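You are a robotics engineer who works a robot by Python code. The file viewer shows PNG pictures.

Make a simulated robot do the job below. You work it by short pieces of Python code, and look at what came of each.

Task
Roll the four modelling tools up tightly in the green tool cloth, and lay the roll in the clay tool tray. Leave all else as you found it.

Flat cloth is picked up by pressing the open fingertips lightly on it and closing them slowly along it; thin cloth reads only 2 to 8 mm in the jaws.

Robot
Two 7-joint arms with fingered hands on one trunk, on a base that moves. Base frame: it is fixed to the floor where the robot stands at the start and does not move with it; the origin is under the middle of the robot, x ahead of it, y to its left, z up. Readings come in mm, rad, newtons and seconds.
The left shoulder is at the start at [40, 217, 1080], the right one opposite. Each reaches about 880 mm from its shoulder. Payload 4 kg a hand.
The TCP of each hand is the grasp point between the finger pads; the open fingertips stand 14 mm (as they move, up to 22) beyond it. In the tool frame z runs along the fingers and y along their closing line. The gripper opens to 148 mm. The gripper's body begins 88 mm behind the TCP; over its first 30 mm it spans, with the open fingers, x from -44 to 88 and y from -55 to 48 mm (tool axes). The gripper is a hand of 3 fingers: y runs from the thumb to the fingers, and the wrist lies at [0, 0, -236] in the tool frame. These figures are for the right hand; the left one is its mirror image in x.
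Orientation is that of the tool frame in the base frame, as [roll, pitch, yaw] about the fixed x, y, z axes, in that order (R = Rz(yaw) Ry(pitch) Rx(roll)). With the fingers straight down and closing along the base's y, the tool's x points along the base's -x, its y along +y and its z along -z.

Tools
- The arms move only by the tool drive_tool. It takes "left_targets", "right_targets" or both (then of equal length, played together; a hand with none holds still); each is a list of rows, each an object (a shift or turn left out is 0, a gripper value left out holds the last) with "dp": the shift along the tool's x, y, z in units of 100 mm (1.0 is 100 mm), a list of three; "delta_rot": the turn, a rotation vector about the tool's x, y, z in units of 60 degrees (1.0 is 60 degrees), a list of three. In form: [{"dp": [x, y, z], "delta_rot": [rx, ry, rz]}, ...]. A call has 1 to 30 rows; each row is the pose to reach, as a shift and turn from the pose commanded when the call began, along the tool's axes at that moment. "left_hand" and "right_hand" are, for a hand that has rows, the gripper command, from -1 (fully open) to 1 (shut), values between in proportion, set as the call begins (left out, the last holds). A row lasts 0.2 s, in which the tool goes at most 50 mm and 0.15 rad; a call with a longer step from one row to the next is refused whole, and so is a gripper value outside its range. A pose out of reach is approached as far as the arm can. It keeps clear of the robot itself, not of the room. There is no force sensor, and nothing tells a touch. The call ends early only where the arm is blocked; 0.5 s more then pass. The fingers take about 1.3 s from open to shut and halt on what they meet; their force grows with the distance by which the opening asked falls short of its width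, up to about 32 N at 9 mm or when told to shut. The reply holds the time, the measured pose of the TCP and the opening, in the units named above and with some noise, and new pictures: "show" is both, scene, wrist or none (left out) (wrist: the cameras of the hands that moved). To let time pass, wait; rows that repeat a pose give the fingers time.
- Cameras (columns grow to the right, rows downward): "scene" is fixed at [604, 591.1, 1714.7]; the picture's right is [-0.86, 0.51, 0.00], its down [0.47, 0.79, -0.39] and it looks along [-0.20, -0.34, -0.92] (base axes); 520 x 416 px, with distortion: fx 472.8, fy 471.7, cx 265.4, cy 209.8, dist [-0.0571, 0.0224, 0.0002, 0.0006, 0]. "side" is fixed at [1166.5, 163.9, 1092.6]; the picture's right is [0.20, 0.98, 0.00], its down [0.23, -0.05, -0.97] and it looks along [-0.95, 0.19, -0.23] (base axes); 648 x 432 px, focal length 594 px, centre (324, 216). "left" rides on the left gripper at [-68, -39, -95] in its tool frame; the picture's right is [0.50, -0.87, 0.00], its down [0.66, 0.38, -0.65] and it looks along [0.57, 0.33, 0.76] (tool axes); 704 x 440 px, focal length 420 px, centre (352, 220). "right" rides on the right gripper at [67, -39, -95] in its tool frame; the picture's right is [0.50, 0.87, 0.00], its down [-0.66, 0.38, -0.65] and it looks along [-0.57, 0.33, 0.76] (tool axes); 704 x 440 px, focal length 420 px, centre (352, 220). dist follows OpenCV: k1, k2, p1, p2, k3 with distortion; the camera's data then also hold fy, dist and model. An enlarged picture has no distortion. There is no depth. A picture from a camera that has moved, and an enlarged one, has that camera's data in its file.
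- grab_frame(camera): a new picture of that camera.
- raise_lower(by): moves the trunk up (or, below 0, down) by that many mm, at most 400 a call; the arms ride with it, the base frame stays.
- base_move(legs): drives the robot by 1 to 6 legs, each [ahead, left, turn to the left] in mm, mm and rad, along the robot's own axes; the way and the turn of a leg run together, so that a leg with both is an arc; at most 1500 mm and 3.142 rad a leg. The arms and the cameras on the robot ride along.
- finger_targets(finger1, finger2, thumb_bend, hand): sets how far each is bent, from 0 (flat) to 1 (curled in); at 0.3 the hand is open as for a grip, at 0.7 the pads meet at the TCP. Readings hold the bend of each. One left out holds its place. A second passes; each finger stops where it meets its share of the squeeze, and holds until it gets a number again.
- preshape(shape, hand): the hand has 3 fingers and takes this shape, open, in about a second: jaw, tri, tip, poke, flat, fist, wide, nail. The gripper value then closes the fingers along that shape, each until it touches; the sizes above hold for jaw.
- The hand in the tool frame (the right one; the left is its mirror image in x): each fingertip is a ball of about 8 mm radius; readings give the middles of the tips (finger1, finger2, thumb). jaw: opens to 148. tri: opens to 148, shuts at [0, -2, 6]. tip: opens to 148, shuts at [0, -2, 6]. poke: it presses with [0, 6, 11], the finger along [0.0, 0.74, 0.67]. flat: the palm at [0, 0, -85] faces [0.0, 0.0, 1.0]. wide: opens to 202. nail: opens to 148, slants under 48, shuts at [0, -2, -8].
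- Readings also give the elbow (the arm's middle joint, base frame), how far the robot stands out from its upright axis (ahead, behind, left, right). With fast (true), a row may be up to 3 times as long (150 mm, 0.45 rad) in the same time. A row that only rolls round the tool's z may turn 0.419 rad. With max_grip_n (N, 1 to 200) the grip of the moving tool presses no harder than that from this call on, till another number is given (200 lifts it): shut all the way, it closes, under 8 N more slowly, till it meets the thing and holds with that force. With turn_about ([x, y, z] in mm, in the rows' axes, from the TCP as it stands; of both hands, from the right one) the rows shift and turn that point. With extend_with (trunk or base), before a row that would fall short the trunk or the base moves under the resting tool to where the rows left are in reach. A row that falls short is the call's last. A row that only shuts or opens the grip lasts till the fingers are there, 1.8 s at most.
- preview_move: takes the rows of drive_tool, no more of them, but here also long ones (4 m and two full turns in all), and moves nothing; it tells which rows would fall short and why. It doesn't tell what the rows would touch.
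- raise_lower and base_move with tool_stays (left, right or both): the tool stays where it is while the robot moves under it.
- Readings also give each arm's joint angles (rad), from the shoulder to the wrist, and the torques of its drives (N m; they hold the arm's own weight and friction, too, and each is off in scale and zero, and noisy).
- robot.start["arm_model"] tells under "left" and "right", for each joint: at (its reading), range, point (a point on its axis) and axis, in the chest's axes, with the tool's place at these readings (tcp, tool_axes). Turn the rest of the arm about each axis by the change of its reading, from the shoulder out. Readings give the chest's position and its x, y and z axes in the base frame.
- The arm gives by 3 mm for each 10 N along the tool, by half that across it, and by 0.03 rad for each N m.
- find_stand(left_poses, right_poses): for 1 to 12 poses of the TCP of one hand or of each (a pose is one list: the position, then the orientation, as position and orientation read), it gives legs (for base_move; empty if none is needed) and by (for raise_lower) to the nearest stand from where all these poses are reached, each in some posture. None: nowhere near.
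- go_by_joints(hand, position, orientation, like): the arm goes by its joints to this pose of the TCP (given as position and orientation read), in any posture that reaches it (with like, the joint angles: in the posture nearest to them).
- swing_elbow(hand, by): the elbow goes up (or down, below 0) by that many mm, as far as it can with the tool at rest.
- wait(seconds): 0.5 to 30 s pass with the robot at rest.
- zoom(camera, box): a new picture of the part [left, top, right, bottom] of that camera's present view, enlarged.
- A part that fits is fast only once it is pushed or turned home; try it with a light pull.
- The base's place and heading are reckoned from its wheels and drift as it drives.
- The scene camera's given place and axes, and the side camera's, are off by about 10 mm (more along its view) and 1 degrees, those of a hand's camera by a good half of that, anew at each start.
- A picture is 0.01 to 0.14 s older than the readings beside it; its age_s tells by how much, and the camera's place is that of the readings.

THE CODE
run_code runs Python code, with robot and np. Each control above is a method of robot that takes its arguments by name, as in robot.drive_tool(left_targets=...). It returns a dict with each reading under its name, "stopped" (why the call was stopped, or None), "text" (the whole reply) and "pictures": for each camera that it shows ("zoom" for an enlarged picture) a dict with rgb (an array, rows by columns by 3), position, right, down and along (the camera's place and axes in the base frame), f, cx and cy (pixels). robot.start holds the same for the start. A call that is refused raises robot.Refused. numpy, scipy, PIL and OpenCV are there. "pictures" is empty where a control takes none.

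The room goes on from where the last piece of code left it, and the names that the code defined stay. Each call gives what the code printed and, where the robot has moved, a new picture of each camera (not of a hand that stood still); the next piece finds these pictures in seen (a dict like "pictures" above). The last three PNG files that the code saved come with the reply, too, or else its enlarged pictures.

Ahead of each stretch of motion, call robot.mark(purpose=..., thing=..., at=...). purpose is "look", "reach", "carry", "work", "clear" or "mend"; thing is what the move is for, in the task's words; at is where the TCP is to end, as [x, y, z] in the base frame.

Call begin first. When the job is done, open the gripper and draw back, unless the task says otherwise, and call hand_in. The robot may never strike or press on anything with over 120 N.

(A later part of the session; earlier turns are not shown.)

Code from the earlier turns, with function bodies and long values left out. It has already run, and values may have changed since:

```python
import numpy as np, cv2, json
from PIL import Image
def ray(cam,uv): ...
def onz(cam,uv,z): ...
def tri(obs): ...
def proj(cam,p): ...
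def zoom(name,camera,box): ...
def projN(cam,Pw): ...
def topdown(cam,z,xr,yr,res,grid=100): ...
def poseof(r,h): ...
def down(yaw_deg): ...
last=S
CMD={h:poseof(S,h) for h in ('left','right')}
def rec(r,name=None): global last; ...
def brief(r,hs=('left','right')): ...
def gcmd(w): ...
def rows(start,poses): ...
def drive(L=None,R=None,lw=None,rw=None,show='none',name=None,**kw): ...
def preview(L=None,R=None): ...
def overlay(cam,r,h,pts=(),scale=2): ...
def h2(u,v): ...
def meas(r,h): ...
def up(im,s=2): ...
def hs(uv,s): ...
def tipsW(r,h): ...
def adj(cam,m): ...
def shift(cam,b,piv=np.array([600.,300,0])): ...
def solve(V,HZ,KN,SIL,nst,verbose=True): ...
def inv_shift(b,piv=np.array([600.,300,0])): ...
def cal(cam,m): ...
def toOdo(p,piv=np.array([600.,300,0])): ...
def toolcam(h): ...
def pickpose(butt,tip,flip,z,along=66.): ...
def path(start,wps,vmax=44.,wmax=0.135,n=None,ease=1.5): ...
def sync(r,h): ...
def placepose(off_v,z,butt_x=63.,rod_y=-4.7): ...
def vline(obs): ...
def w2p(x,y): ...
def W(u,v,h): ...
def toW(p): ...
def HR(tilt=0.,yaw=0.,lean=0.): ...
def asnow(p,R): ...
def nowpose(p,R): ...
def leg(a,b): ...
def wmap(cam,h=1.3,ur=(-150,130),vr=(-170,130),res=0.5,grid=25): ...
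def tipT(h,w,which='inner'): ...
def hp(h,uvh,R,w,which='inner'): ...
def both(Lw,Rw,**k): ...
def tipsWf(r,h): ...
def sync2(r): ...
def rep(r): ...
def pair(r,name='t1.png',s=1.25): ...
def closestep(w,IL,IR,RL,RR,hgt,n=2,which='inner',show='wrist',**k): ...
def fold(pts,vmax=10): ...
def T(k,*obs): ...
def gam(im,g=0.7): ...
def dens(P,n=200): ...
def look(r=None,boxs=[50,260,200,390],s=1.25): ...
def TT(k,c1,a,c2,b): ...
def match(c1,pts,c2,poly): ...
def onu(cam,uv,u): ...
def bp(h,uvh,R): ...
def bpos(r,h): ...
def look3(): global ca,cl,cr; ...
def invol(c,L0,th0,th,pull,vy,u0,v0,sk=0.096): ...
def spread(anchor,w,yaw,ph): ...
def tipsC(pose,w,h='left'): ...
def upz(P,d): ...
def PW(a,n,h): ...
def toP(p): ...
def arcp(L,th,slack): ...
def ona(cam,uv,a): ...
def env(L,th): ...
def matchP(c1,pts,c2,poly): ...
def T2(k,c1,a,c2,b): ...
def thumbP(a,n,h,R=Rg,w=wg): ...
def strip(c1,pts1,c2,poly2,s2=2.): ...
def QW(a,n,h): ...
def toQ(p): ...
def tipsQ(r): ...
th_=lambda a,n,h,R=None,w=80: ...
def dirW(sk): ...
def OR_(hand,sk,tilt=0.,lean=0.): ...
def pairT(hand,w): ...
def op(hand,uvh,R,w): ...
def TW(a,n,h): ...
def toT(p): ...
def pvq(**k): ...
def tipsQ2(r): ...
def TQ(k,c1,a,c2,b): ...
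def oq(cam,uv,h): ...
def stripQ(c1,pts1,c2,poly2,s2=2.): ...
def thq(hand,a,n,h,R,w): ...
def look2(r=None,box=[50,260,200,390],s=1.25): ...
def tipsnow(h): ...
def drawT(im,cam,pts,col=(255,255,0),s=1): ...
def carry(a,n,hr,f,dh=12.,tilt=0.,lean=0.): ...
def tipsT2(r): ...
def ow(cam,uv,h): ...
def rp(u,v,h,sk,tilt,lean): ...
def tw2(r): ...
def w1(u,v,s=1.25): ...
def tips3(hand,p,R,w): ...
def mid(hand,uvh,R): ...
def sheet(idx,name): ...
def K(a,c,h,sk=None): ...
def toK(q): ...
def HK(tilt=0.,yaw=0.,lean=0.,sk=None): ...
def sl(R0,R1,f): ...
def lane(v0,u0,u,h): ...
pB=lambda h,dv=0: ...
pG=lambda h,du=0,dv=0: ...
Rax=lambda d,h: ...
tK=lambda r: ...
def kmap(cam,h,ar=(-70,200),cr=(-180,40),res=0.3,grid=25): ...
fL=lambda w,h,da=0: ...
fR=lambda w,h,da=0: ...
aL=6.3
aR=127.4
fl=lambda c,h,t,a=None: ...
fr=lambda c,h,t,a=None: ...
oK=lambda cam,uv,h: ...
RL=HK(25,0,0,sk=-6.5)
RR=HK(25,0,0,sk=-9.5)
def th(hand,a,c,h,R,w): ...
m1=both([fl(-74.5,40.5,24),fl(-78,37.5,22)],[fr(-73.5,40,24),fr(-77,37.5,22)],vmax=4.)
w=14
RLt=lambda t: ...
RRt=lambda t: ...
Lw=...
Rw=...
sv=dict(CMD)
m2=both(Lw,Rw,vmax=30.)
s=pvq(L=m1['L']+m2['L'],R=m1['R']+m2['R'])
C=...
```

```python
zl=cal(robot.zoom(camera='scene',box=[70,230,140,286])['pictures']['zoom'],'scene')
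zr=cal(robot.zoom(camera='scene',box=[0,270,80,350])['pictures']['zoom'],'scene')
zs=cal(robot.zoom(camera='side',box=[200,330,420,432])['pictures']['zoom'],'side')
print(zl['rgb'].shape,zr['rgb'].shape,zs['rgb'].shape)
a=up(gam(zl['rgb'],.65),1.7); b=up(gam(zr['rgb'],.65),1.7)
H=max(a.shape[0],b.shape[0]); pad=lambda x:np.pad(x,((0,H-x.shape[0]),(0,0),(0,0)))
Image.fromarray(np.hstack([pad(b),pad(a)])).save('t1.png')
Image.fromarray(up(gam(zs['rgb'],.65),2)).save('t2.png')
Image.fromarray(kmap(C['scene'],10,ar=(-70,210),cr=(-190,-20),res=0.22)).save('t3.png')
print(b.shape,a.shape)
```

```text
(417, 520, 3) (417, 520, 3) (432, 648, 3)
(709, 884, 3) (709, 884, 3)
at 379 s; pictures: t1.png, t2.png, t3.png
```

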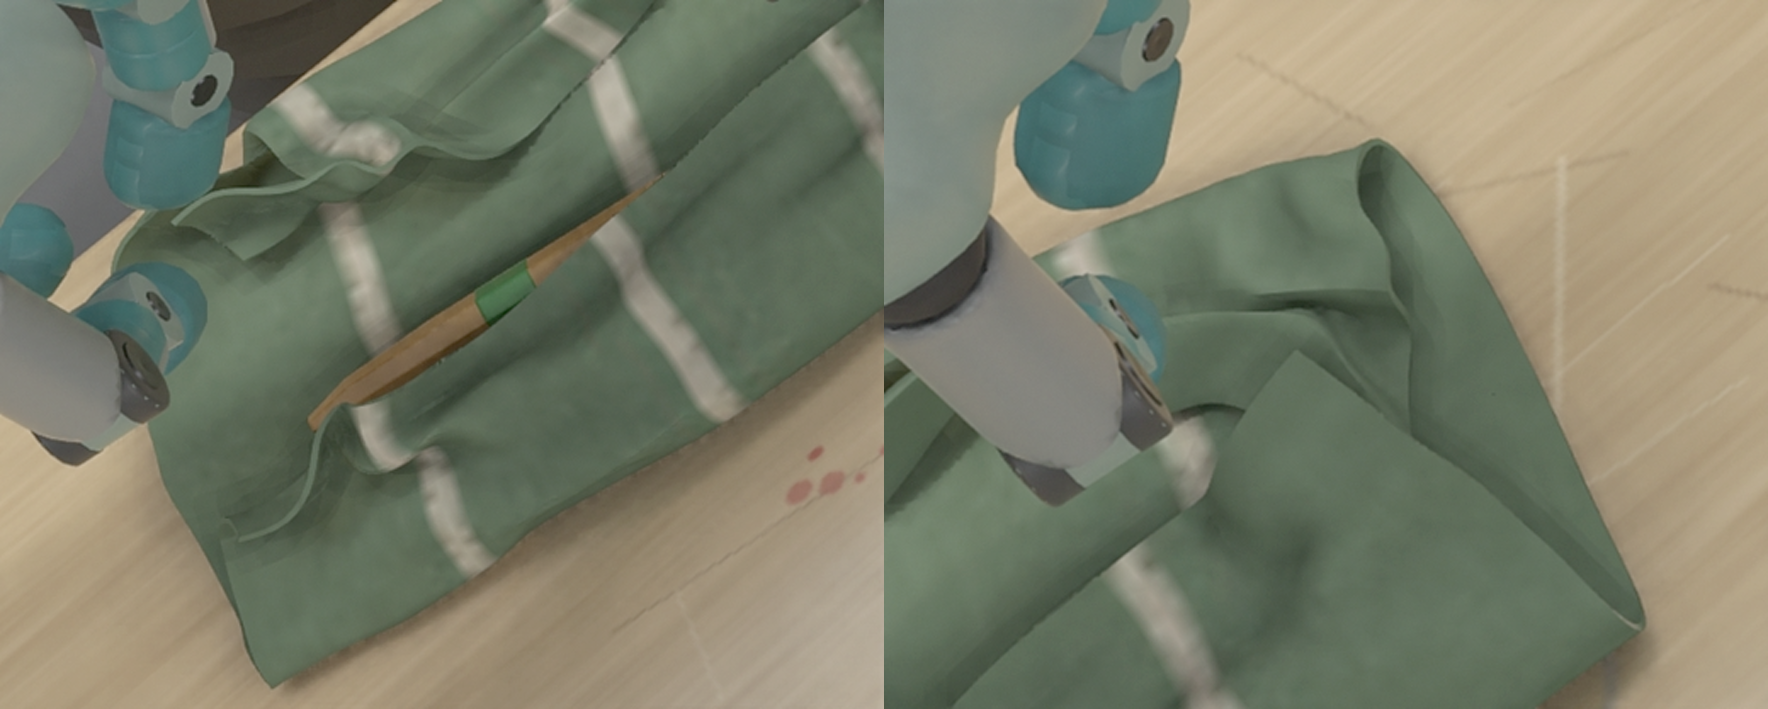

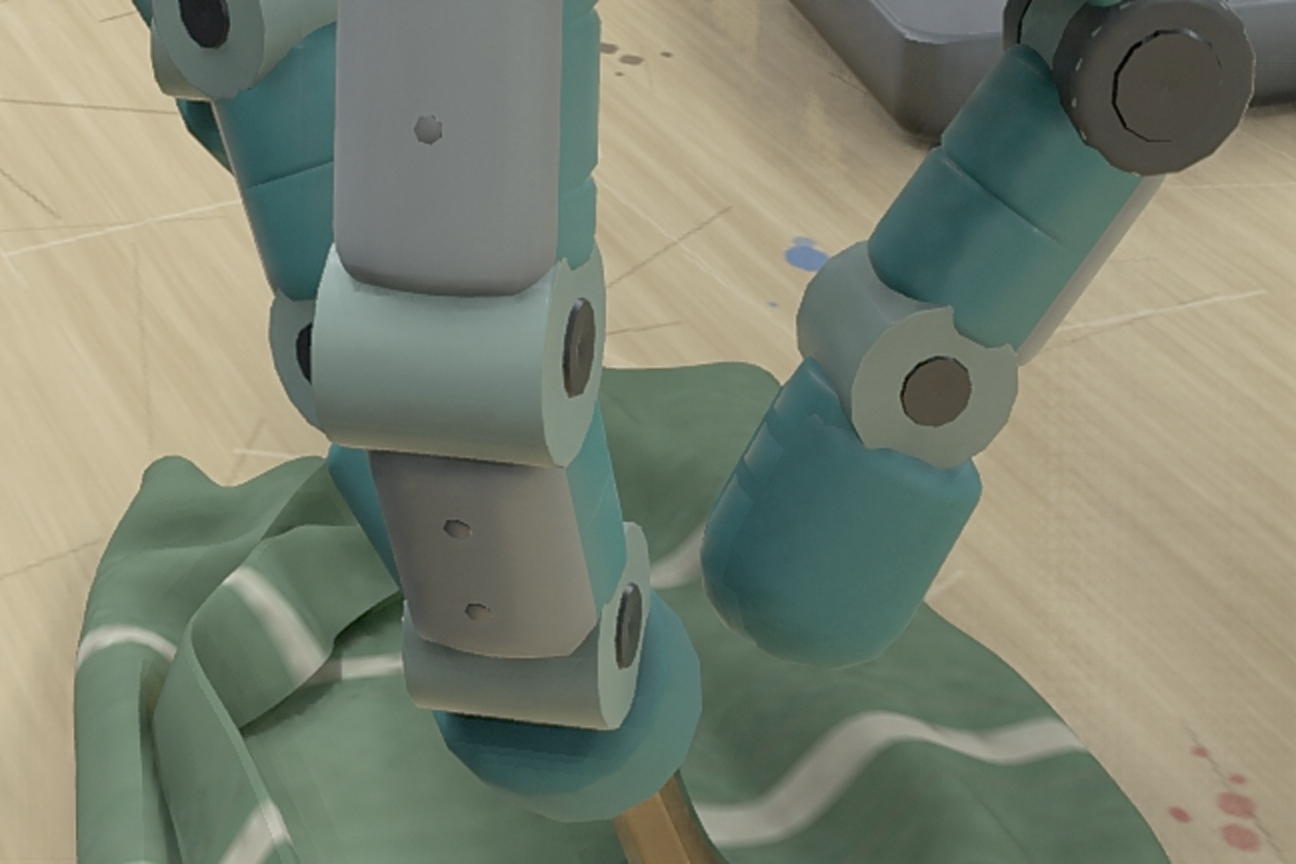

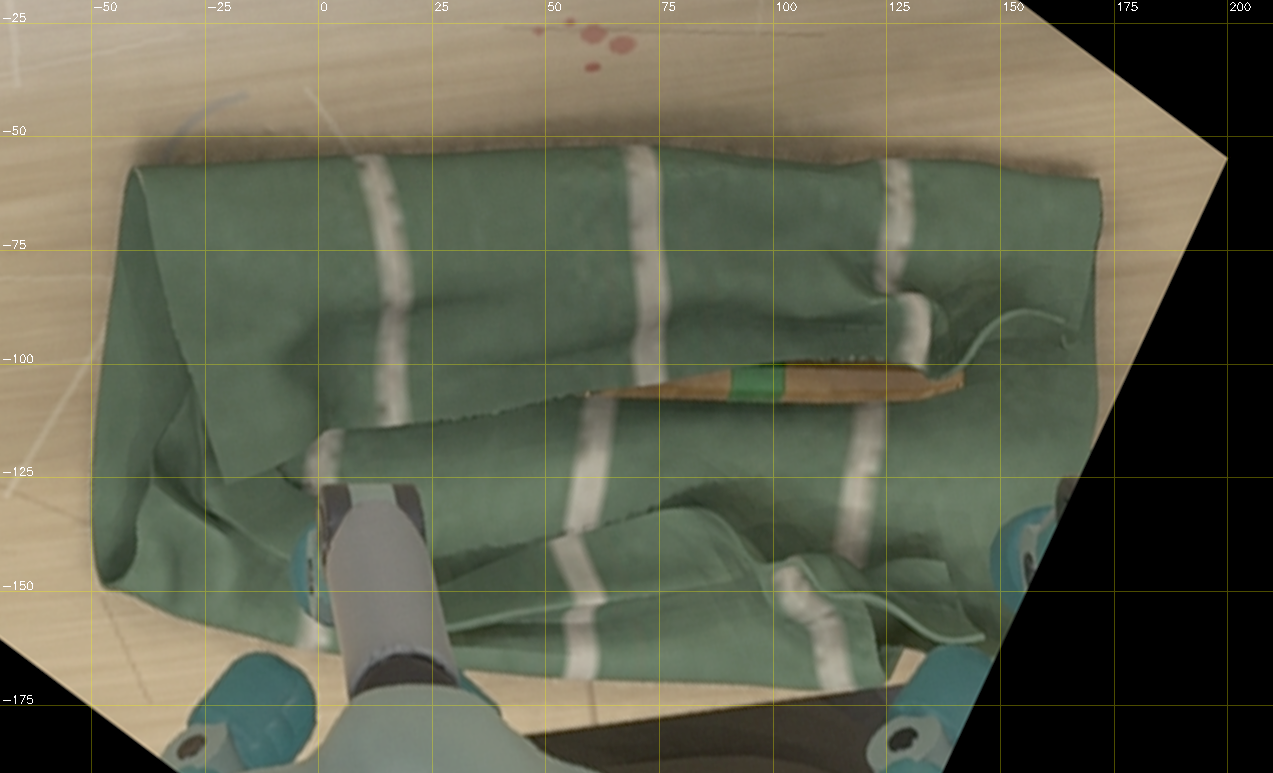

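```python
wl=cal(robot.zoom(camera='left',box=[230,0,590,225])['pictures']['zoom'],'left')
wr=cal(robot.zoom(camera='right',box=[120,0,460,212])['pictures']['zoom'],'right')
wl2=cal(robot.zoom(camera='left',box=[350,200,580,344])['pictures']['zoom'],'left')
wr2=cal(robot.zoom(camera='right',box=[140,210,360,348])['pictures']['zoom'],'right')
Image.fromarray(up(gam(wl['rgb'],.6),2)).save('t1.png')
Image.fromarray(up(gam(wr['rgb'],.6),2)).save('t2.png')
Image.fromarray(np.hstack([up(gam(wl2['rgb'],.6),1.25),up(gam(wr2['rgb'],.6),1.25)])).save('t3.png')
print(wl['rgb'].shape,wr['rgb'].shape)
```

```text
(440, 704, 3) (440, 704, 3)
at 379 s; pictures: t1.png, t2.png, t3.png
```

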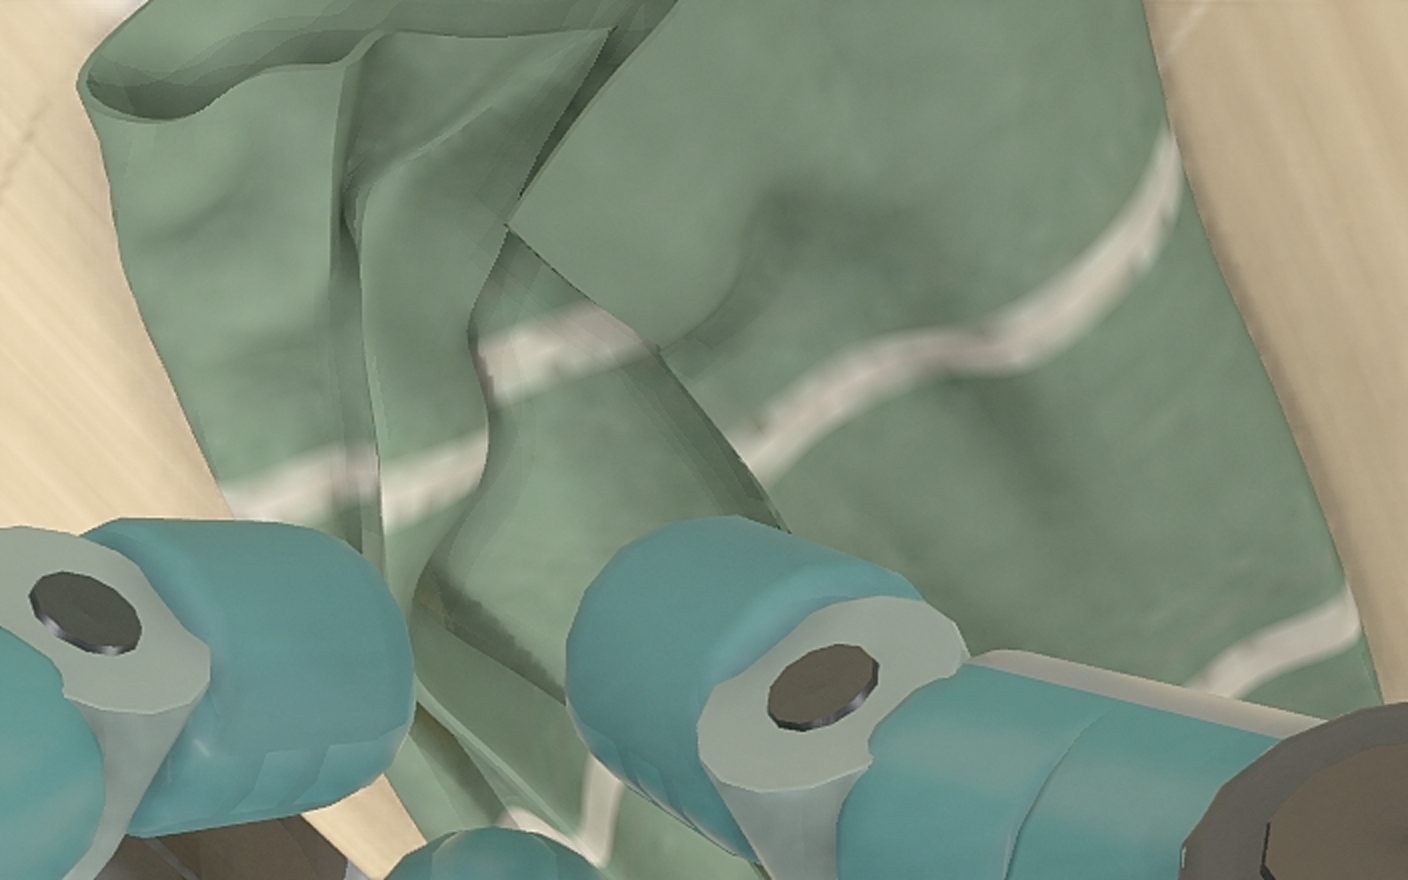

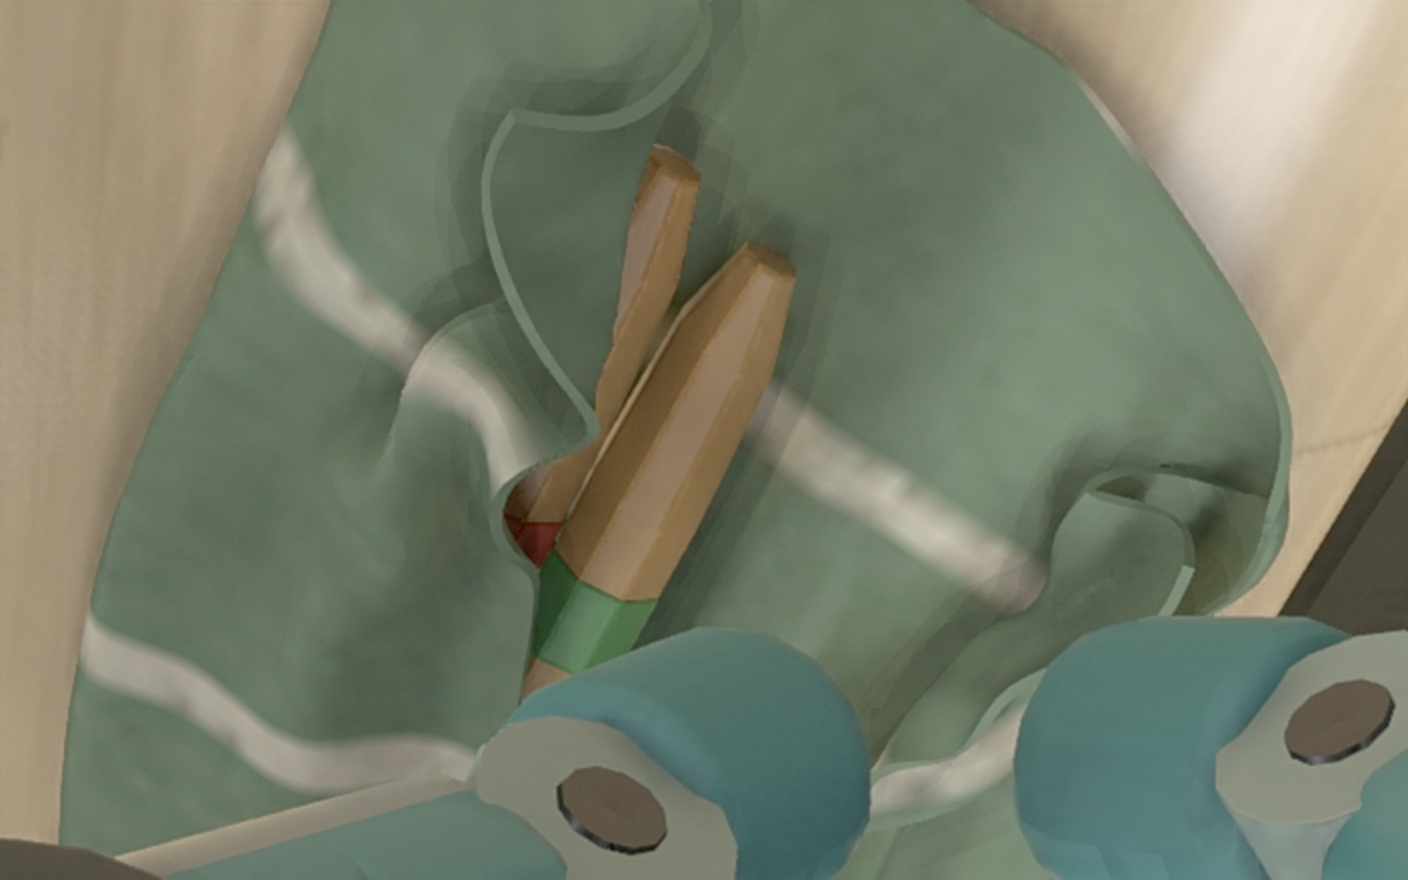

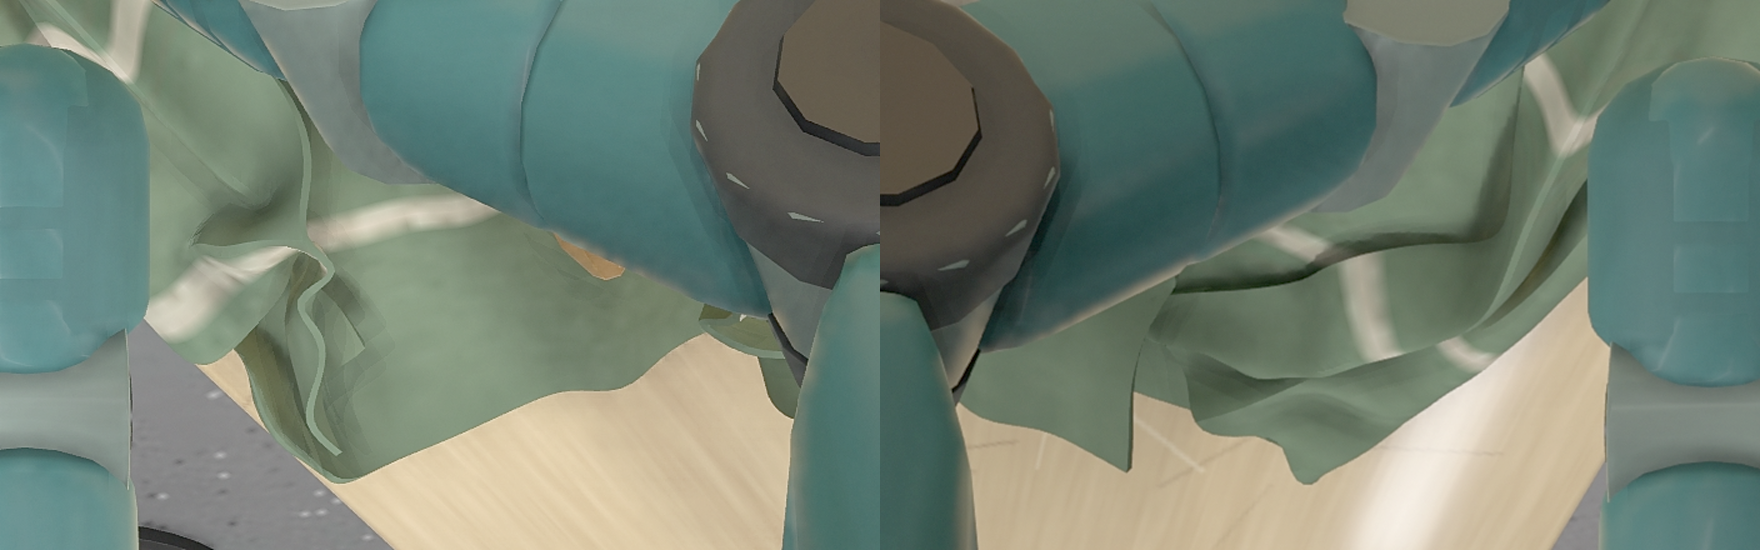

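```python
def T(name,obs):
    p,e=tri(obs); print(name,toK(toW(p)).round(1),np.round(e,1))
A=lambda x,y:(x/2,y/2); ZL=lambda x,y:((x-884)/1.7,y/1.7); ZR=lambda x,y:(x/1.7,y/1.7); L2=lambda x,y:(x/1.25,y/1.25); R2=lambda x,y:((x-880)/1.25,y/1.25)
T('flap L corner',[(wl,A(508,228)),(zl,ZL(1297,350)),(wr2,R2(1175,280))])
T('near L nose',[(wl,A(80,80)),(zl,ZL(1378,140)),(wr2,R2(1308,484))])
T('side pleat1',[(wl,A(345,65)),(zl,ZL(1392,290))])
T('side pleat2',[(wl,A(385,32)),(zl,ZL(1410,325))])
T('near L corner',[(wl,A(612,28)),(zl,ZL(1410,430))])
T('s1 hem',[(wl,A(485,460)),(wr2,R2(1350,255))])
T('s1 ridge',[(wl,A(385,510)),(wr2,R2(1380,358))])
T('s1 under ridge',[(wl,A(372,462)),(wr2,R2(1450,342))])
T('hem kink',[(wl,A(418,612)),(wr2,R2(1495,240))])
T('G butt',[(wr,A(770,262)),(zr,ZR(315,420)),(wl2,L2(608,275))])
T('near R corner',[(wr,A(1190,568)),(zr,ZR(175,220)),(wl2,L2(338,455))])
T('R tab',[(zr,ZR(243,260)),(wl2,L2(362,350))])
T('R tab?',[(zr,ZR(243,260)),(wr,A(1090,487))])
T('s3 hem',[(zr,ZR(378,170)),(wl2,L2(305,250))])
T('mid hem',[(zr,ZR(603,62)),(wl2,L2(128,80)),(wr2,R2(1570,145))])
T('flap s3 hem',[(zr,ZR(368,405)),(wr,A(535,462))])
T('flap R corner',[(zr,ZR(240,540)),(wr,A(513,113))])
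T('flap mid hem',[(zr,ZR(607,225)),(wr,A(470,760))])
for h in (5,8,11): print('R butt',h,oK(wr,A(675,162),h),'G',oK(wr,A(770,262),h), 'Gband',oK(wr,A(600,625),h+5))
```

```text
flap L corner [ -17.3 -119.3    8.9] [1.7 7.6 7.4]
near L nose [ -48.5 -148.2   11.8] [0.9 1.  0.7]
side pleat1 [ -37.4 -125.2   11.4] [0.3 0.3]
side pleat2 [ -36.5 -121.5    4.8] [0.5 0.5]
near L corner [ -29.1 -101.1   17.7] [0.3 0.3]
s1 hem [   6.4 -134.6    8.1] [0.2 0.2]
s1 ridge [   0.6 -143.9   20.6] [0.1 0.1]
s1 under ridge [  -0.2 -150.2   11.1] [4.8 4.8]
hem kink [  20.3 -152.5    7.7] [0.3 0.3]
G butt [ 140.3 -103.8    9.8] [0.3 0.4 0.2]
near R corner [ 140.  -152.2   27. ] [1.  1.  0.5]
R tab [ 138.2 -144.2    9.4] [0.3 0.3]
R tab? [ 136.9 -142.9   13.4] [0.9 0.9]
s3 hem [ 105.  -141.3   15.5] [0. 0.]
mid hem [  56.7 -143.6   18.5] [10.1  4.2  6. ]
flap s3 hem [122.9 -89.6  35.7] [1.1 1.1]
flap R corner [153.2 -77.7  42.1] [1.1 1.1]
flap mid hem [ 71.6 -99.2  17.3] [1.5 1.5]
R butt 5 [142.5, -91.8, 5.0] G [138.3, -104.3, 5.0] Gband [92.5, -104.9, 10.0]
R butt 8 [143.6, -91.7, 8.0] G [139.3, -104.0, 8.0] Gband [94.4, -104.6, 13.0]
R butt 11 [144.6, -91.6, 11.0] G [140.5, -103.7, 11.0] Gband [96.3, -104.3, 16.0]
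at 379 s; pictures: none, as the robot has not moved
```

```python
def dens(pts,n=40):
    pts=np.array(pts,float); d=np.r_[0,np.cumsum(np.linalg.norm(np.diff(pts,axis=0),axis=1))]; t=np.linspace(0,d[-1],n)
    return np.c_[np.interp(t,d,pts[:,0]),np.interp(t,d,pts[:,1])]
def stereo(c1,p1,c2,p2,n=12):
    P2=dens(p2,200)
    for q in dens(p1,n):
        best=min(((tri([(c1,q),(c2,x)])) for x in P2),key=lambda t:t[1][0])
        print('  ',toK(toW(best[0])).round(1),round(best[1][0],1))
print('s1: left wrist + scene')
stereo(wl,[A(760,465),A(790,420),A(850,380),A(920,355),A(1000,352),A(1050,320),A(1110,265),A(1160,200),A(1170,140)],
       C['scene'],[h2(490,287),h2(510,318),h2(525,350),h2(545,380),h2(575,405),h2(598,425)])
print('mid: right wrist + scene')
stereo(wr,[A(470,762),A(400,752),A(320,765),A(270,745),A(200,690),A(140,660),A(85,640)],
       zr,[ZR(607,228),ZR(628,255),ZR(640,295),ZR(675,345),ZR(705,385),ZR(733,412)])
print('mid: side + scene')
stereo(zs,[A(700,825),A(750,820),A(790,790),A(860,735),A(900,728),A(950,738),A(1000,745),A(1050,735),A(1080,740)],
       zr,[ZR(607,228),ZR(628,255),ZR(640,295),ZR(675,345),ZR(705,385),ZR(733,412)])
```

```text
s1: left wrist + scene
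   [  15.1 -106.2   21.7] 0.4
   [  15.7 -102.3   15.4] 0.0
   [ 15.9 -97.3  13.2] 0.0
   [ 16.8 -92.   11.6] 0.0
   [ 17.1 -86.9  12.9] 0.0
   [ 16.1 -82.5  19.4] 0.0
   [ 15.7 -78.   21.5] 0.0
   [ 15.9 -73.2  19.4] 0.0
   [ 14.8 -68.8  18.4] 0.0
   [ 13.6 -64.6  16.2] 0.0
   [ 12.6 -60.5  12.7] 0.0
   [ 11.8 -57.1   5.2] 0.2
mid: right wrist + scene
   [ 71.4 -98.   16.3] 0.0
   [ 70.8 -93.8  17.4] 0.0
   [ 70.6 -89.7  19.2] 0.0
   [ 70.4 -86.2  22.5] 0.0
   [ 70.1 -82.8  25.7] 0.0
   [ 70.6 -78.9  26.3] 0.0
   [ 70.6 -75.   25.2] 0.0
   [ 70.7 -71.1  23.4] 0.0
   [ 70.6 -67.2  21.9] 0.0
   [ 70.4 -63.3  21.1] 0.0
   [ 70.1 -59.4  20.7] 0.0
   [ 69.6 -55.5  20.3] 0.0
mid: side + scene
   [  71.4 -100.8   16.7] 0.4
   [ 71.3 -96.8  16.5] 0.0
   [ 70.6 -92.6  17.3] 0.0
   [ 70.6 -89.1  19.6] 0.0
   [ 70.7 -85.6  21.9] 0.1
   [ 70.8 -82.   24.2] 0.0
   [ 70.9 -77.6  24.4] 0.0
   [ 70.9 -73.2  22.9] 0.0
   [ 70.9 -68.5  21.2] 0.0
   [ 70.7 -63.9  19.9] 0.0
   [ 70.3 -59.2  19.7] 0.0
   [ 69.5 -54.2  17.9] 0.0
at 379 s; pictures: none, as the robot has not moved
```

```python
print('left ridge: left wrist + side')
stereo(wl,[A(400,165),A(362,200),A(368,350),A(380,450),A(385,560),A(400,660),A(420,700),A(500,810)],
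       zs,[A(360,530),A(330,525),A(280,530),A(235,570),A(190,625),A(195,680),A(235,740),A(275,810)],n=12)
print('left ridge: left wrist + right wrist')
stereo(wl,[A(400,165),A(362,200),A(368,350),A(380,450),A(385,560),A(400,660),A(420,700),A(500,810)],
       wr2,[R2(1150,335),R2(1200,358),R2(1260,378),R2(1380,358),R2(1470,325),R2(1500,280),R2(1520,230),R2(1560,160)],n=12)
print('hem right: scene + left wrist')
stereo(zr,[ZR(175,220),ZR(200,200),ZR(250,192),ZR(300,188),ZR(340,165),ZR(378,172),ZR(405,150),ZR(450,155),ZR(490,158),ZR(530,135),ZR(560,105),ZR(603,62)],
       wl2,[L2(338,455),L2(312,420),L2(318,360),L2(303,305),L2(328,270),L2(305,245),L2(303,180),L2(300,120),L2(280,80)],n=16)
T('flap L corner',[(wl,A(508,228)),(zl,ZL(1297,350))])
T('R nose',[(zr,ZR(247,135)),(wl2,L2(215,362))])
T('s3 nose',[(zr,ZR(292,98)),(wl2,L2(160,325))])
T('s3 pleat',[(zr,ZR(340,135)),(wl2,L2(205,262))])
```

```text
left ridge: left wrist + side
   [ -26.3 -125.9    8.5] 0.1
   [ -16.2 -138.9  -22. ] 0.0
   [ -11.4 -141.2  -15.5] 0.0
   [ -14.3 -137.2   13.3] 0.0
   [  -8.6 -140.    14.9] 0.0
   [   3.3 -147.3    2.1] 0.0
   [   7.9 -149.5    8.1] 0.0
   [  10.7 -149.9   17.8] 0.0
   [  16.8 -151.5   21. ] 0.7
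   [  23.1 -151.9   24.5] 0.4
   [  31.8 -152.4   24.2] 0.0
   [  40.5 -152.2   24.8] 0.0
left ridge: left wrist + right wrist
   [ -26.8 -125.6   10.2] 0.0
   [ -25.1 -131.    11.5] 0.1
   [ -20.1 -133.9   13.4] 0.0
   [ -14.9 -136.7   15. ] 0.0
   [  -9.3 -139.4   16.9] 0.0
   [  -3.7 -141.9   19. ] 0.1
   [   2.4 -145.4   20.1] 0.0
   [   9.2 -148.8   20.9] 0.0
   [  16.  -151.7   22.3] 0.0
   [  21.7 -150.9   26.6] 0.5
   [  27.1 -149.1   31.3] 0.5
   [  32.4 -147.2   35.9] 0.6
hem right: scene + left wrist
   [ 142.  -153.7   22.8] 0.0
   [ 134.  -151.    29.5] 0.0
   [ 130.1 -151.5   22.6] 0.0
   [ 124.5 -148.6   21.6] 0.1
   [ 120.  -147.2   17.5] 0.0
   [ 113.2 -145.5   19.3] 0.0
   [ 107.1 -141.6   21.5] 0.0
   [ 102.5 -139.6   18.8] 0.0
   [  96.1 -138.4   20.3] 0.1
   [  92.2 -136.1   15.2] 0.0
   [  88.2 -134.     9.7] 0.0
   [  82.8 -133.2    7. ] 0.0
   [  75.7 -131.7   10.9] 0.4
   [  67.7 -129.2   20. ] 0.7
   [  59.8 -126.8   28.9] 0.9
   [  52.  -124.5   37.7] 1.2
flap L corner [ -22.9 -115.7   32.4] [0.1 0.1]
R nose [ 124.3 -165.4   13.8] [0.5 0.5]
s3 nose [ 113.8 -169.3   11.4] [0.4 0.4]
s3 pleat [ 110.9 -159.2    4.5] [0.5 0.5]
at 379 s; pictures: none, as the robot has not moved
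```

```python
RnL=HK(0,-27); RnR=HK(0,-18)
pL=(1.2,-148.3); pR=(128.8,-154.3)
Lw=[mid('left',K(pL[0],pL[1]+1,48),RnL),mid('left',K(pL[0],pL[1],14.0),RnL)+(14.,)]
Rw=[mid('right',K(pR[0],pR[1]+1,50),RnR),mid('right',K(pR[0],pR[1],17.5),RnR)+(14.,)]
mv=both(Lw,Rw,vmax=25.)
for hnd,ws in (('left',Lw),('right',Rw)): print(hnd,[toK(t).round(1).tolist() for t in tips3(hnd,ws[-1][0],ws[-1][1],30)])
s=pvq(**mv); print(s,len(mv['L']))
if s.startswith('every'):
    robot.mark(purpose='reach',thing='near hem of the green tool cloth',at=Rw[-1][0].tolist())
    r=drive(**mv,lw=30,rw=30,max_grip_n=200,show='wrist',name='astride near hem')
    print(tK(r))
    C=look2(r,box=[20,230,170,360])
```

```text
left [[-21.7, -149.5, 14.0], [13.7, -167.6, 14.0], [11.6, -127.9, 14.0]]
right [[144.2, -171.4, 17.5], [106.3, -159.1, 17.5], [135.9, -132.4, 17.5]]
every row is in reach 8
{'left': [[-20.9, -151.8, 14.2], [15.2, -169.5, 14.4], [12.8, -129.2, 12.8]], 'right': [[143.0, -170.6, 17.8], [104.5, -157.7, 18.2], [133.4, -131.3, 17.8]]}
at 381 s; pictures: scene, right, left, side, t1.png, t2.png
```

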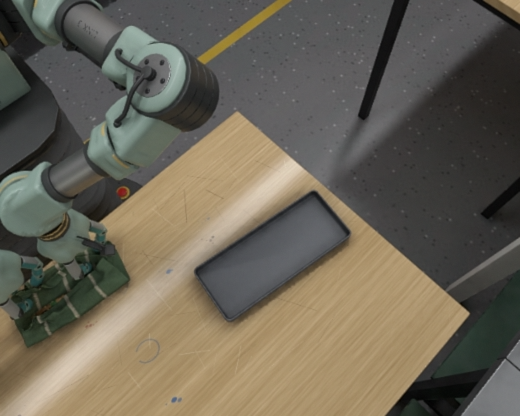

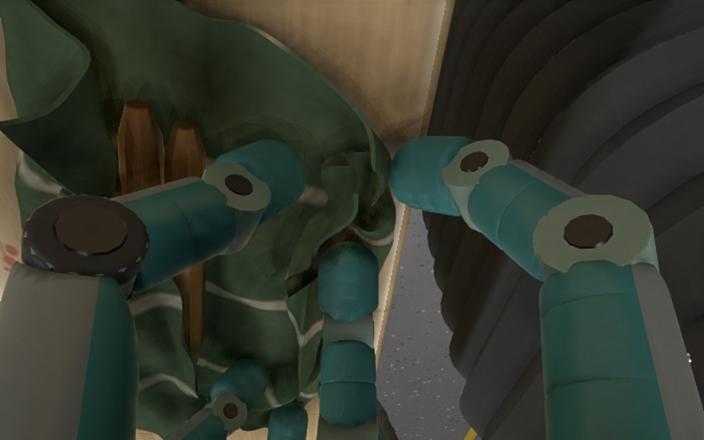

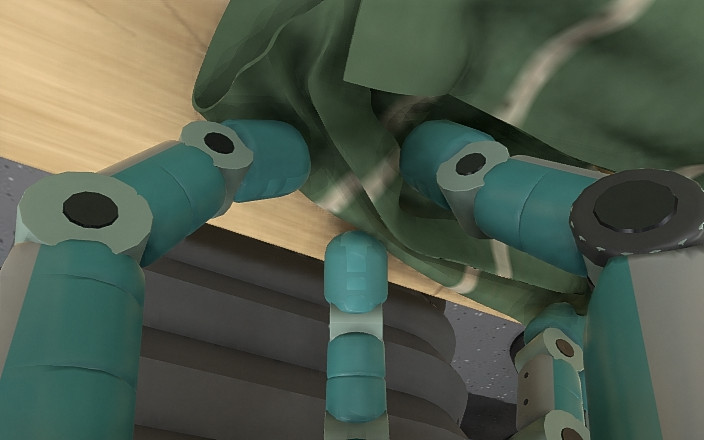

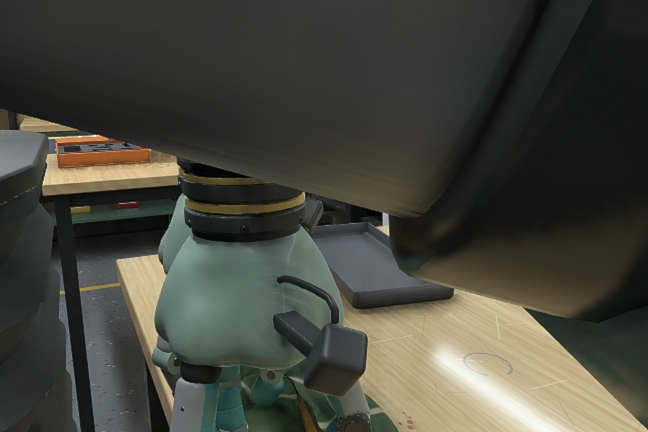

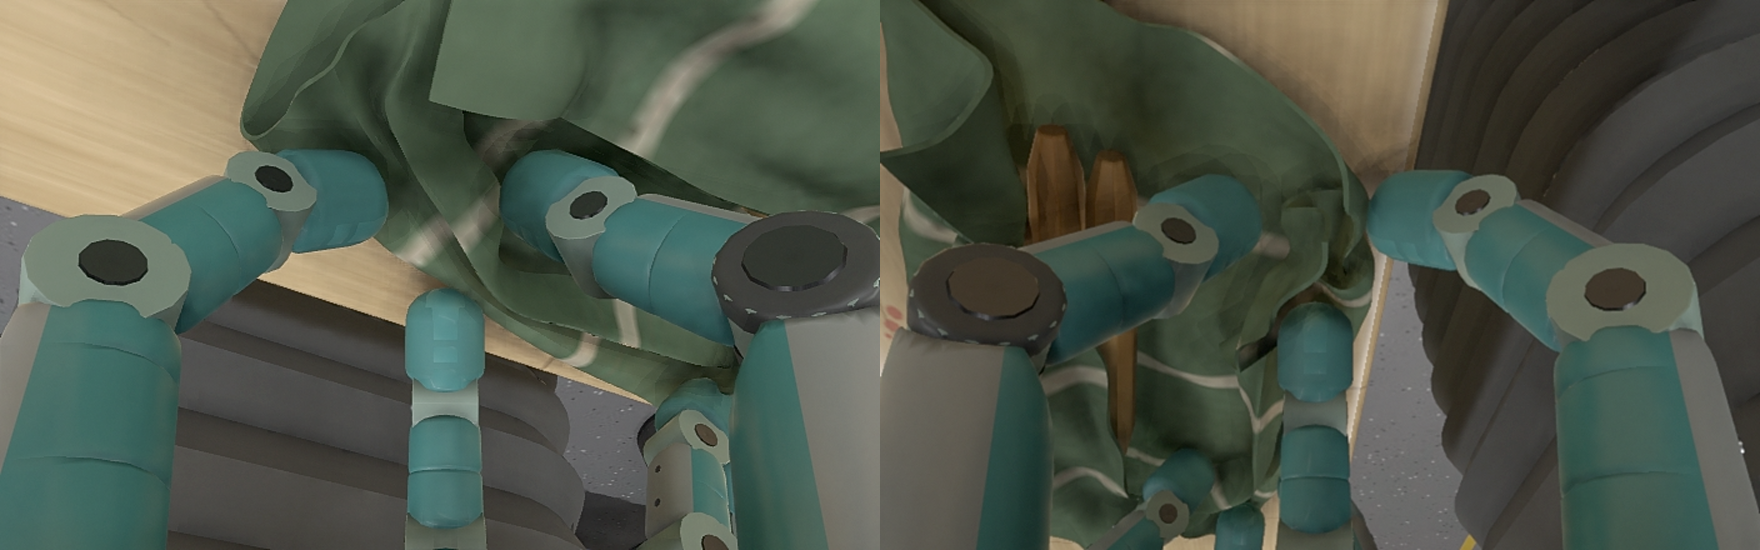

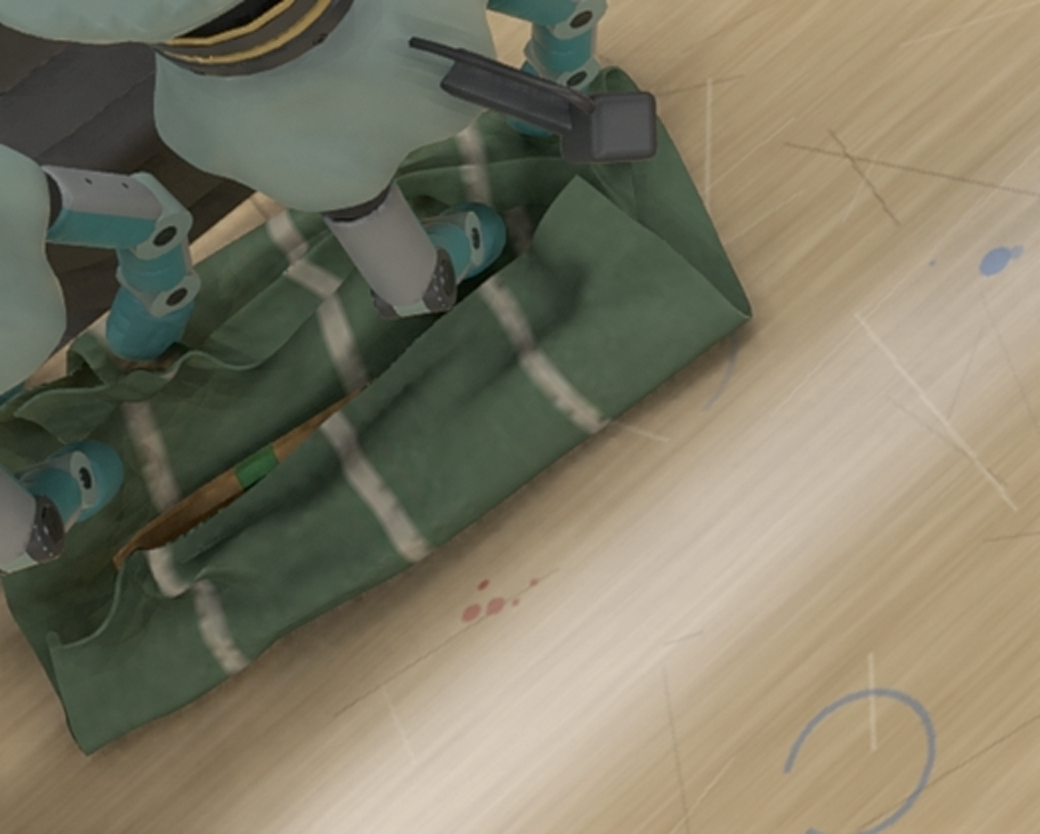

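```python
wl=cal(robot.zoom(camera='left',box=[190,60,510,260])['pictures']['zoom'],'left')
wr=cal(robot.zoom(camera='right',box=[210,110,490,285])['pictures']['zoom'],'right')
Image.fromarray(up(gam(wl['rgb'],.5),1.6)).save('t1.png')
Image.fromarray(up(gam(wr['rgb'],.5),1.6)).save('t2.png')
zr=cal(robot.zoom(camera='scene',box=[0,262,66,315])['pictures']['zoom'],'scene')
Image.fromarray(up(gam(zr['rgb'],.5),2)).save('t3.png')
```

```text
at 381 s; pictures: t1.png, t2.png, t3.png
```

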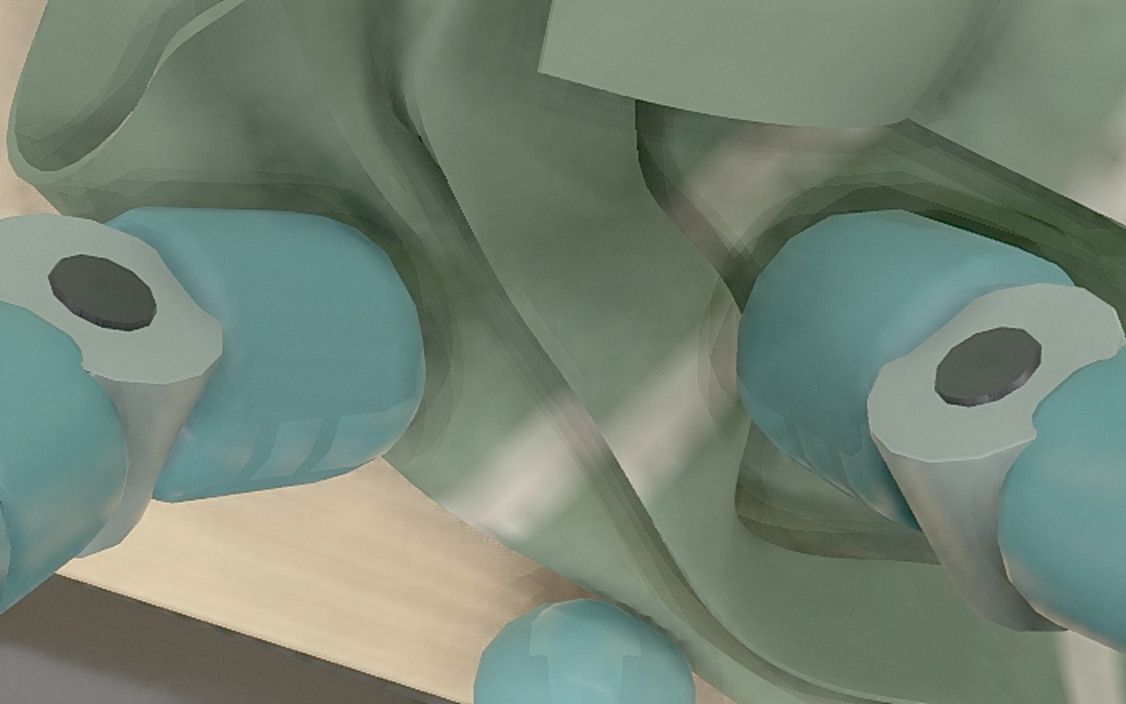

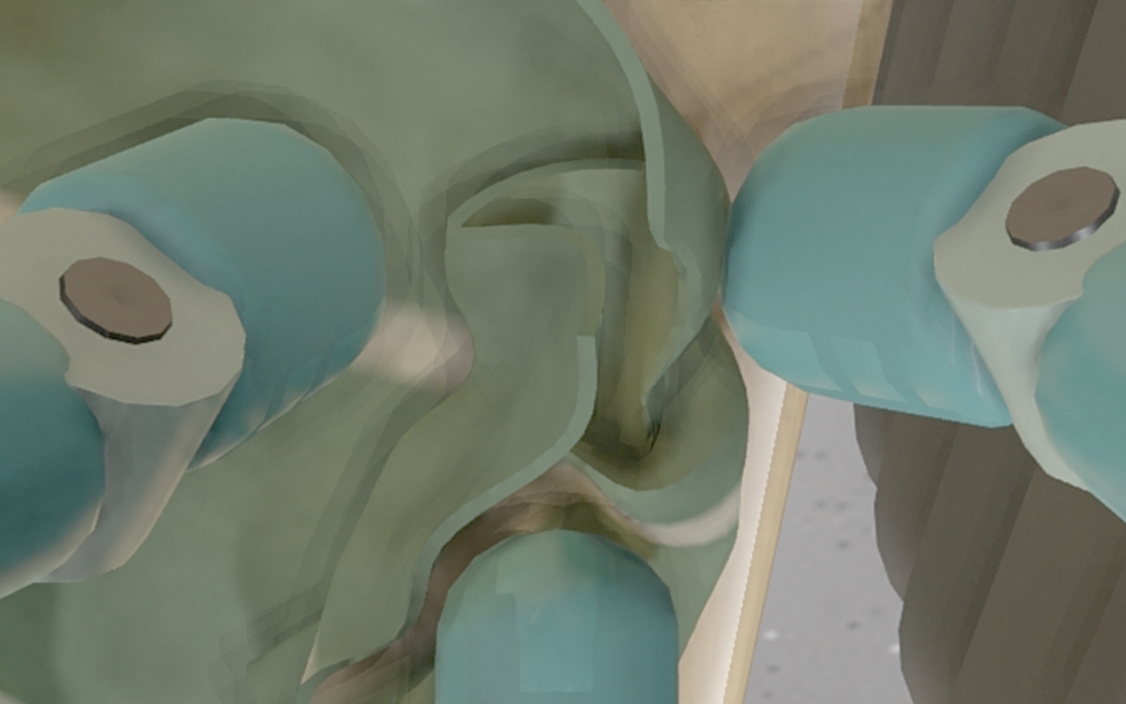

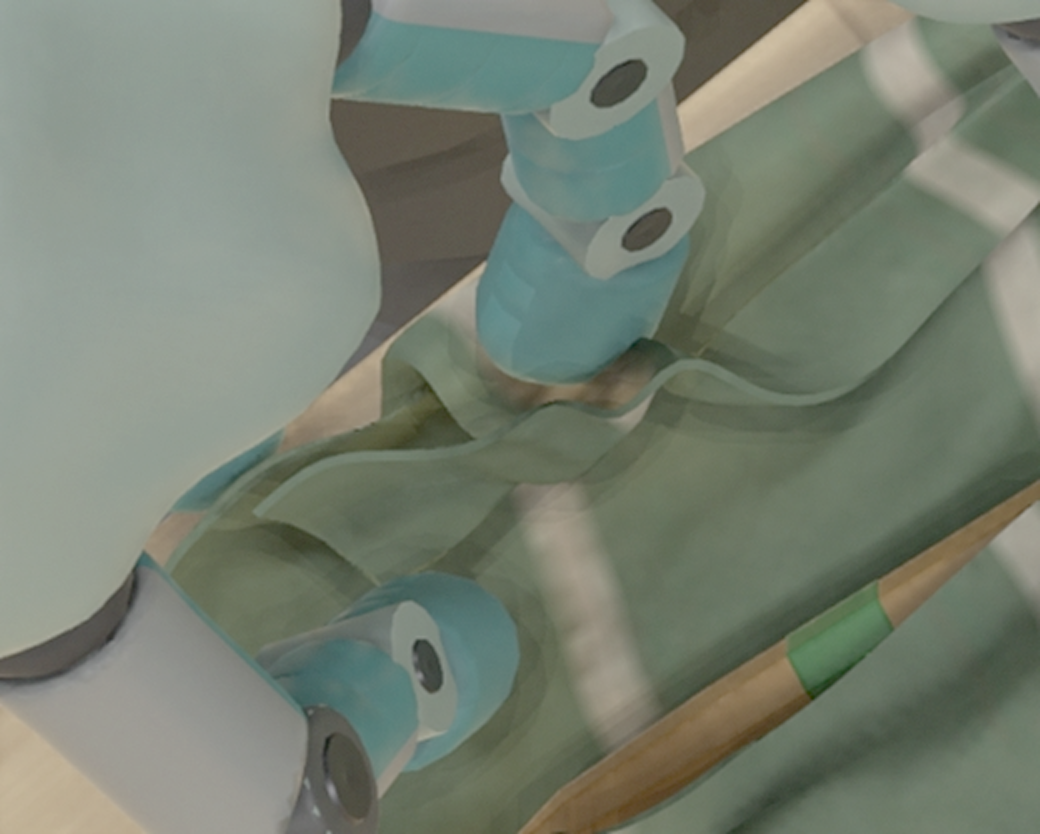

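```python
B=lambda x,y:(x/1.6,y/1.6)
print('curl'); stereo(wr,[B(590,10),B(640,90),B(655,200),B(662,240),B(692,280),B(690,330),B(650,410)],
   zr,[A(165,580),A(190,545),A(250,485),A(280,460),A(340,438),A(400,410),A(425,385)],n=10)
print('hem'); stereo(wr,[B(587,338),B(585,400),B(560,450),B(500,490),B(440,545),B(410,630)],
   zr,[A(258,515),A(300,475),A(350,457),A(450,452),A(500,435),A(550,403),A(620,415),A(660,380)],n=10)
T('corner',[(wr,B(587,338)),(zr,A(258,515))])
```

```text
curl
   [ 156.9 -152.1   18.8] 3.0
   [ 156.  -152.8   20.1] 1.6
   [ 155.1 -153.5   21.6] 0.2
   [ 152.4 -154.4   22.6] 0.0
   [ 149.2 -155.6   22.8] 0.0
   [ 145.3 -157.1   22. ] 0.0
   [ 139.9 -160.6   17.9] 0.0
   [ 126.5 -165.     4.4] 0.0
   [ 124.1 -163.9    7.5] 0.0
   [ 122.5 -162.2   11.5] 0.1
hem
   [ 138.  -153.6   24.8] 0.0
   [ 131.3 -154.9   20.4] 0.1
   [ 130.4 -154.    23.4] 0.6
   [ 129.5 -152.7   26.4] 0.8
   [ 128.9 -150.8   28.9] 0.3
   [ 132.5 -148.4   36.1] 0.0
   [ 125.6 -147.4   31.6] 0.0
   [ 124.3 -146.    33.6] 0.0
   [ 130.  -144.8   43. ] 0.0
   [ 125.3 -144.3   41.7] 0.3
corner [ 140.8 -152.2   27.8] [1. 1.]
at 381 s; pictures: none, as the robot has not moved
```

```python
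print('curl'); stereo(wr,[B(590,10),B(640,90),B(655,200),B(662,240),B(692,280),B(690,330),B(650,410)],
   wl2,[L2(420,450),L2(345,483),L2(300,462),L2(265,420),L2(250,375),L2(238,350)],n=10)
print('hem'); stereo(wr,[B(587,338),B(585,400),B(560,450),B(500,490),B(440,545),B(410,630)],
   wl2,[L2(338,455),L2(312,420),L2(318,360),L2(303,305),L2(328,270),L2(305,245),L2(303,180)],n=10)
for h in (8,14,20): print(h,[oK(wr,B(*q),h) for q in [(640,90),(660,240),(692,280)]])
```

```text
curl
   [ 158.3 -149.5   18. ] 0.0
   [ 156.6 -151.5   19.5] 0.0
   [ 154.9 -153.5   21. ] 0.0
   [ 152.6 -154.4   22.8] 0.0
   [ 150.1 -155.3   24.3] 0.0
   [ 146.8 -156.7   24.4] 0.0
   [ 143.4 -159.4   23.3] 0.0
   [ 134.9 -162.1   16.5] 0.0
   [ 134.7 -160.5   22. ] 0.0
   [ 132.6 -159.3   24.6] 0.0
hem
   [ 135.7 -154.1   21.6] 0.0
   [ 133.8 -154.    23.5] 0.5
   [ 131.7 -153.5   25.2] 0.7
   [ 129.6 -152.8   26.8] 0.6
   [ 129.1 -151.1   29.4] 0.0
   [ 124.1 -149.6   26.7] 0.0
   [ 120.9 -148.    26.6] 0.0
   [ 117.9 -146.6   26.9] 0.0
   [ 115.8 -146.    28.9] 0.0
   [ 113.7 -145.5   30.9] 0.0
8 [[148.3, -155.4, 8.0], [136.1, -159.9, 8.0], [133.0, -163.2, 8.0]]
14 [[151.4, -154.4, 14.0], [139.9, -158.7, 14.0], [137.0, -161.8, 14.0]]
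20 [[154.5, -153.6, 20.0], [143.7, -157.5, 20.0], [140.9, -160.5, 20.0]]
at 381 s; pictures: none, as the robot has not moved
```

```python
nL=np.array([np.sin(np.radians(27)),np.cos(np.radians(27))])
pL2=np.array(pL)-2.5*nL
robot.mark(purpose='reach',thing='near hem of the green tool cloth',at=CMD['left'][0].tolist())
mv=dict(L=path(CMD['left'],[mid('left',K(pL2[0],pL2[1],15.6),RnL)],n=6),R=path(CMD['right'],[mid('right',K(pR[0]+2.5,pR[1]+0.3,17.3),RnR)],n=6))
r=drive(**mv,lw=0,max_grip_n=12,name='close left on near hem')
print(tK(r),r['left_grip_width'],r['left_bend'],r['right_bend'])
r=rec(robot.finger_targets(finger2=0.715,thumb_bend=0.715,hand='right'),'right two finger pinch')
print(tK(r),r['right_grip_width'],r['right_bend'],r['right_fingertips'])
print(r['text'][:300])
C=look2(box=[0,240,150,360])
```

```text
{'left': [[-8.4, -154.3, 13.6], [5.3, -161.6, 13.4], [3.9, -146.4, 13.2]], 'right': [[145.9, -170.8, 14.3], [107.4, -157.9, 14.8], [136.3, -131.5, 14.3]]} 0.0 [0.68, 0.68, 0.7] [0.62, 0.62, 0.62]
{'left': [[-9.7, -153.6, 14.5], [4.0, -160.9, 14.3], [2.5, -145.7, 14.1]], 'right': [[145.7, -170.4, 14.1], [118.7, -155.8, 13.7], [131.0, -146.7, 15.8]]} 12.3 [0.62, 0.68, 0.69] [[20.5, 11.3, 6.5], [-9.7, 5.8, 6.8], [-0.8, -6.7, 4.8]]
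time_s: 384.3
left_position: [738.0, 186.2, 872.0]
left_orientation: [3.138, -0.003, -0.385]
left_grip_width: 0.0
left_shape: jaw
left_bend: [0.68, 0.68, 0.7]
left_fingertips: [[-7.8, 5.7, 8.3], [7.7, 6.0, 8.5], [-0.5, -6.9, 8.6]]
left_joint angles: [1.777, 0.178, -2.059, 2.229, -2.044, 1.285, 1.094
at 385 s; pictures: scene, right, left, side, t1.png, t2.png
```

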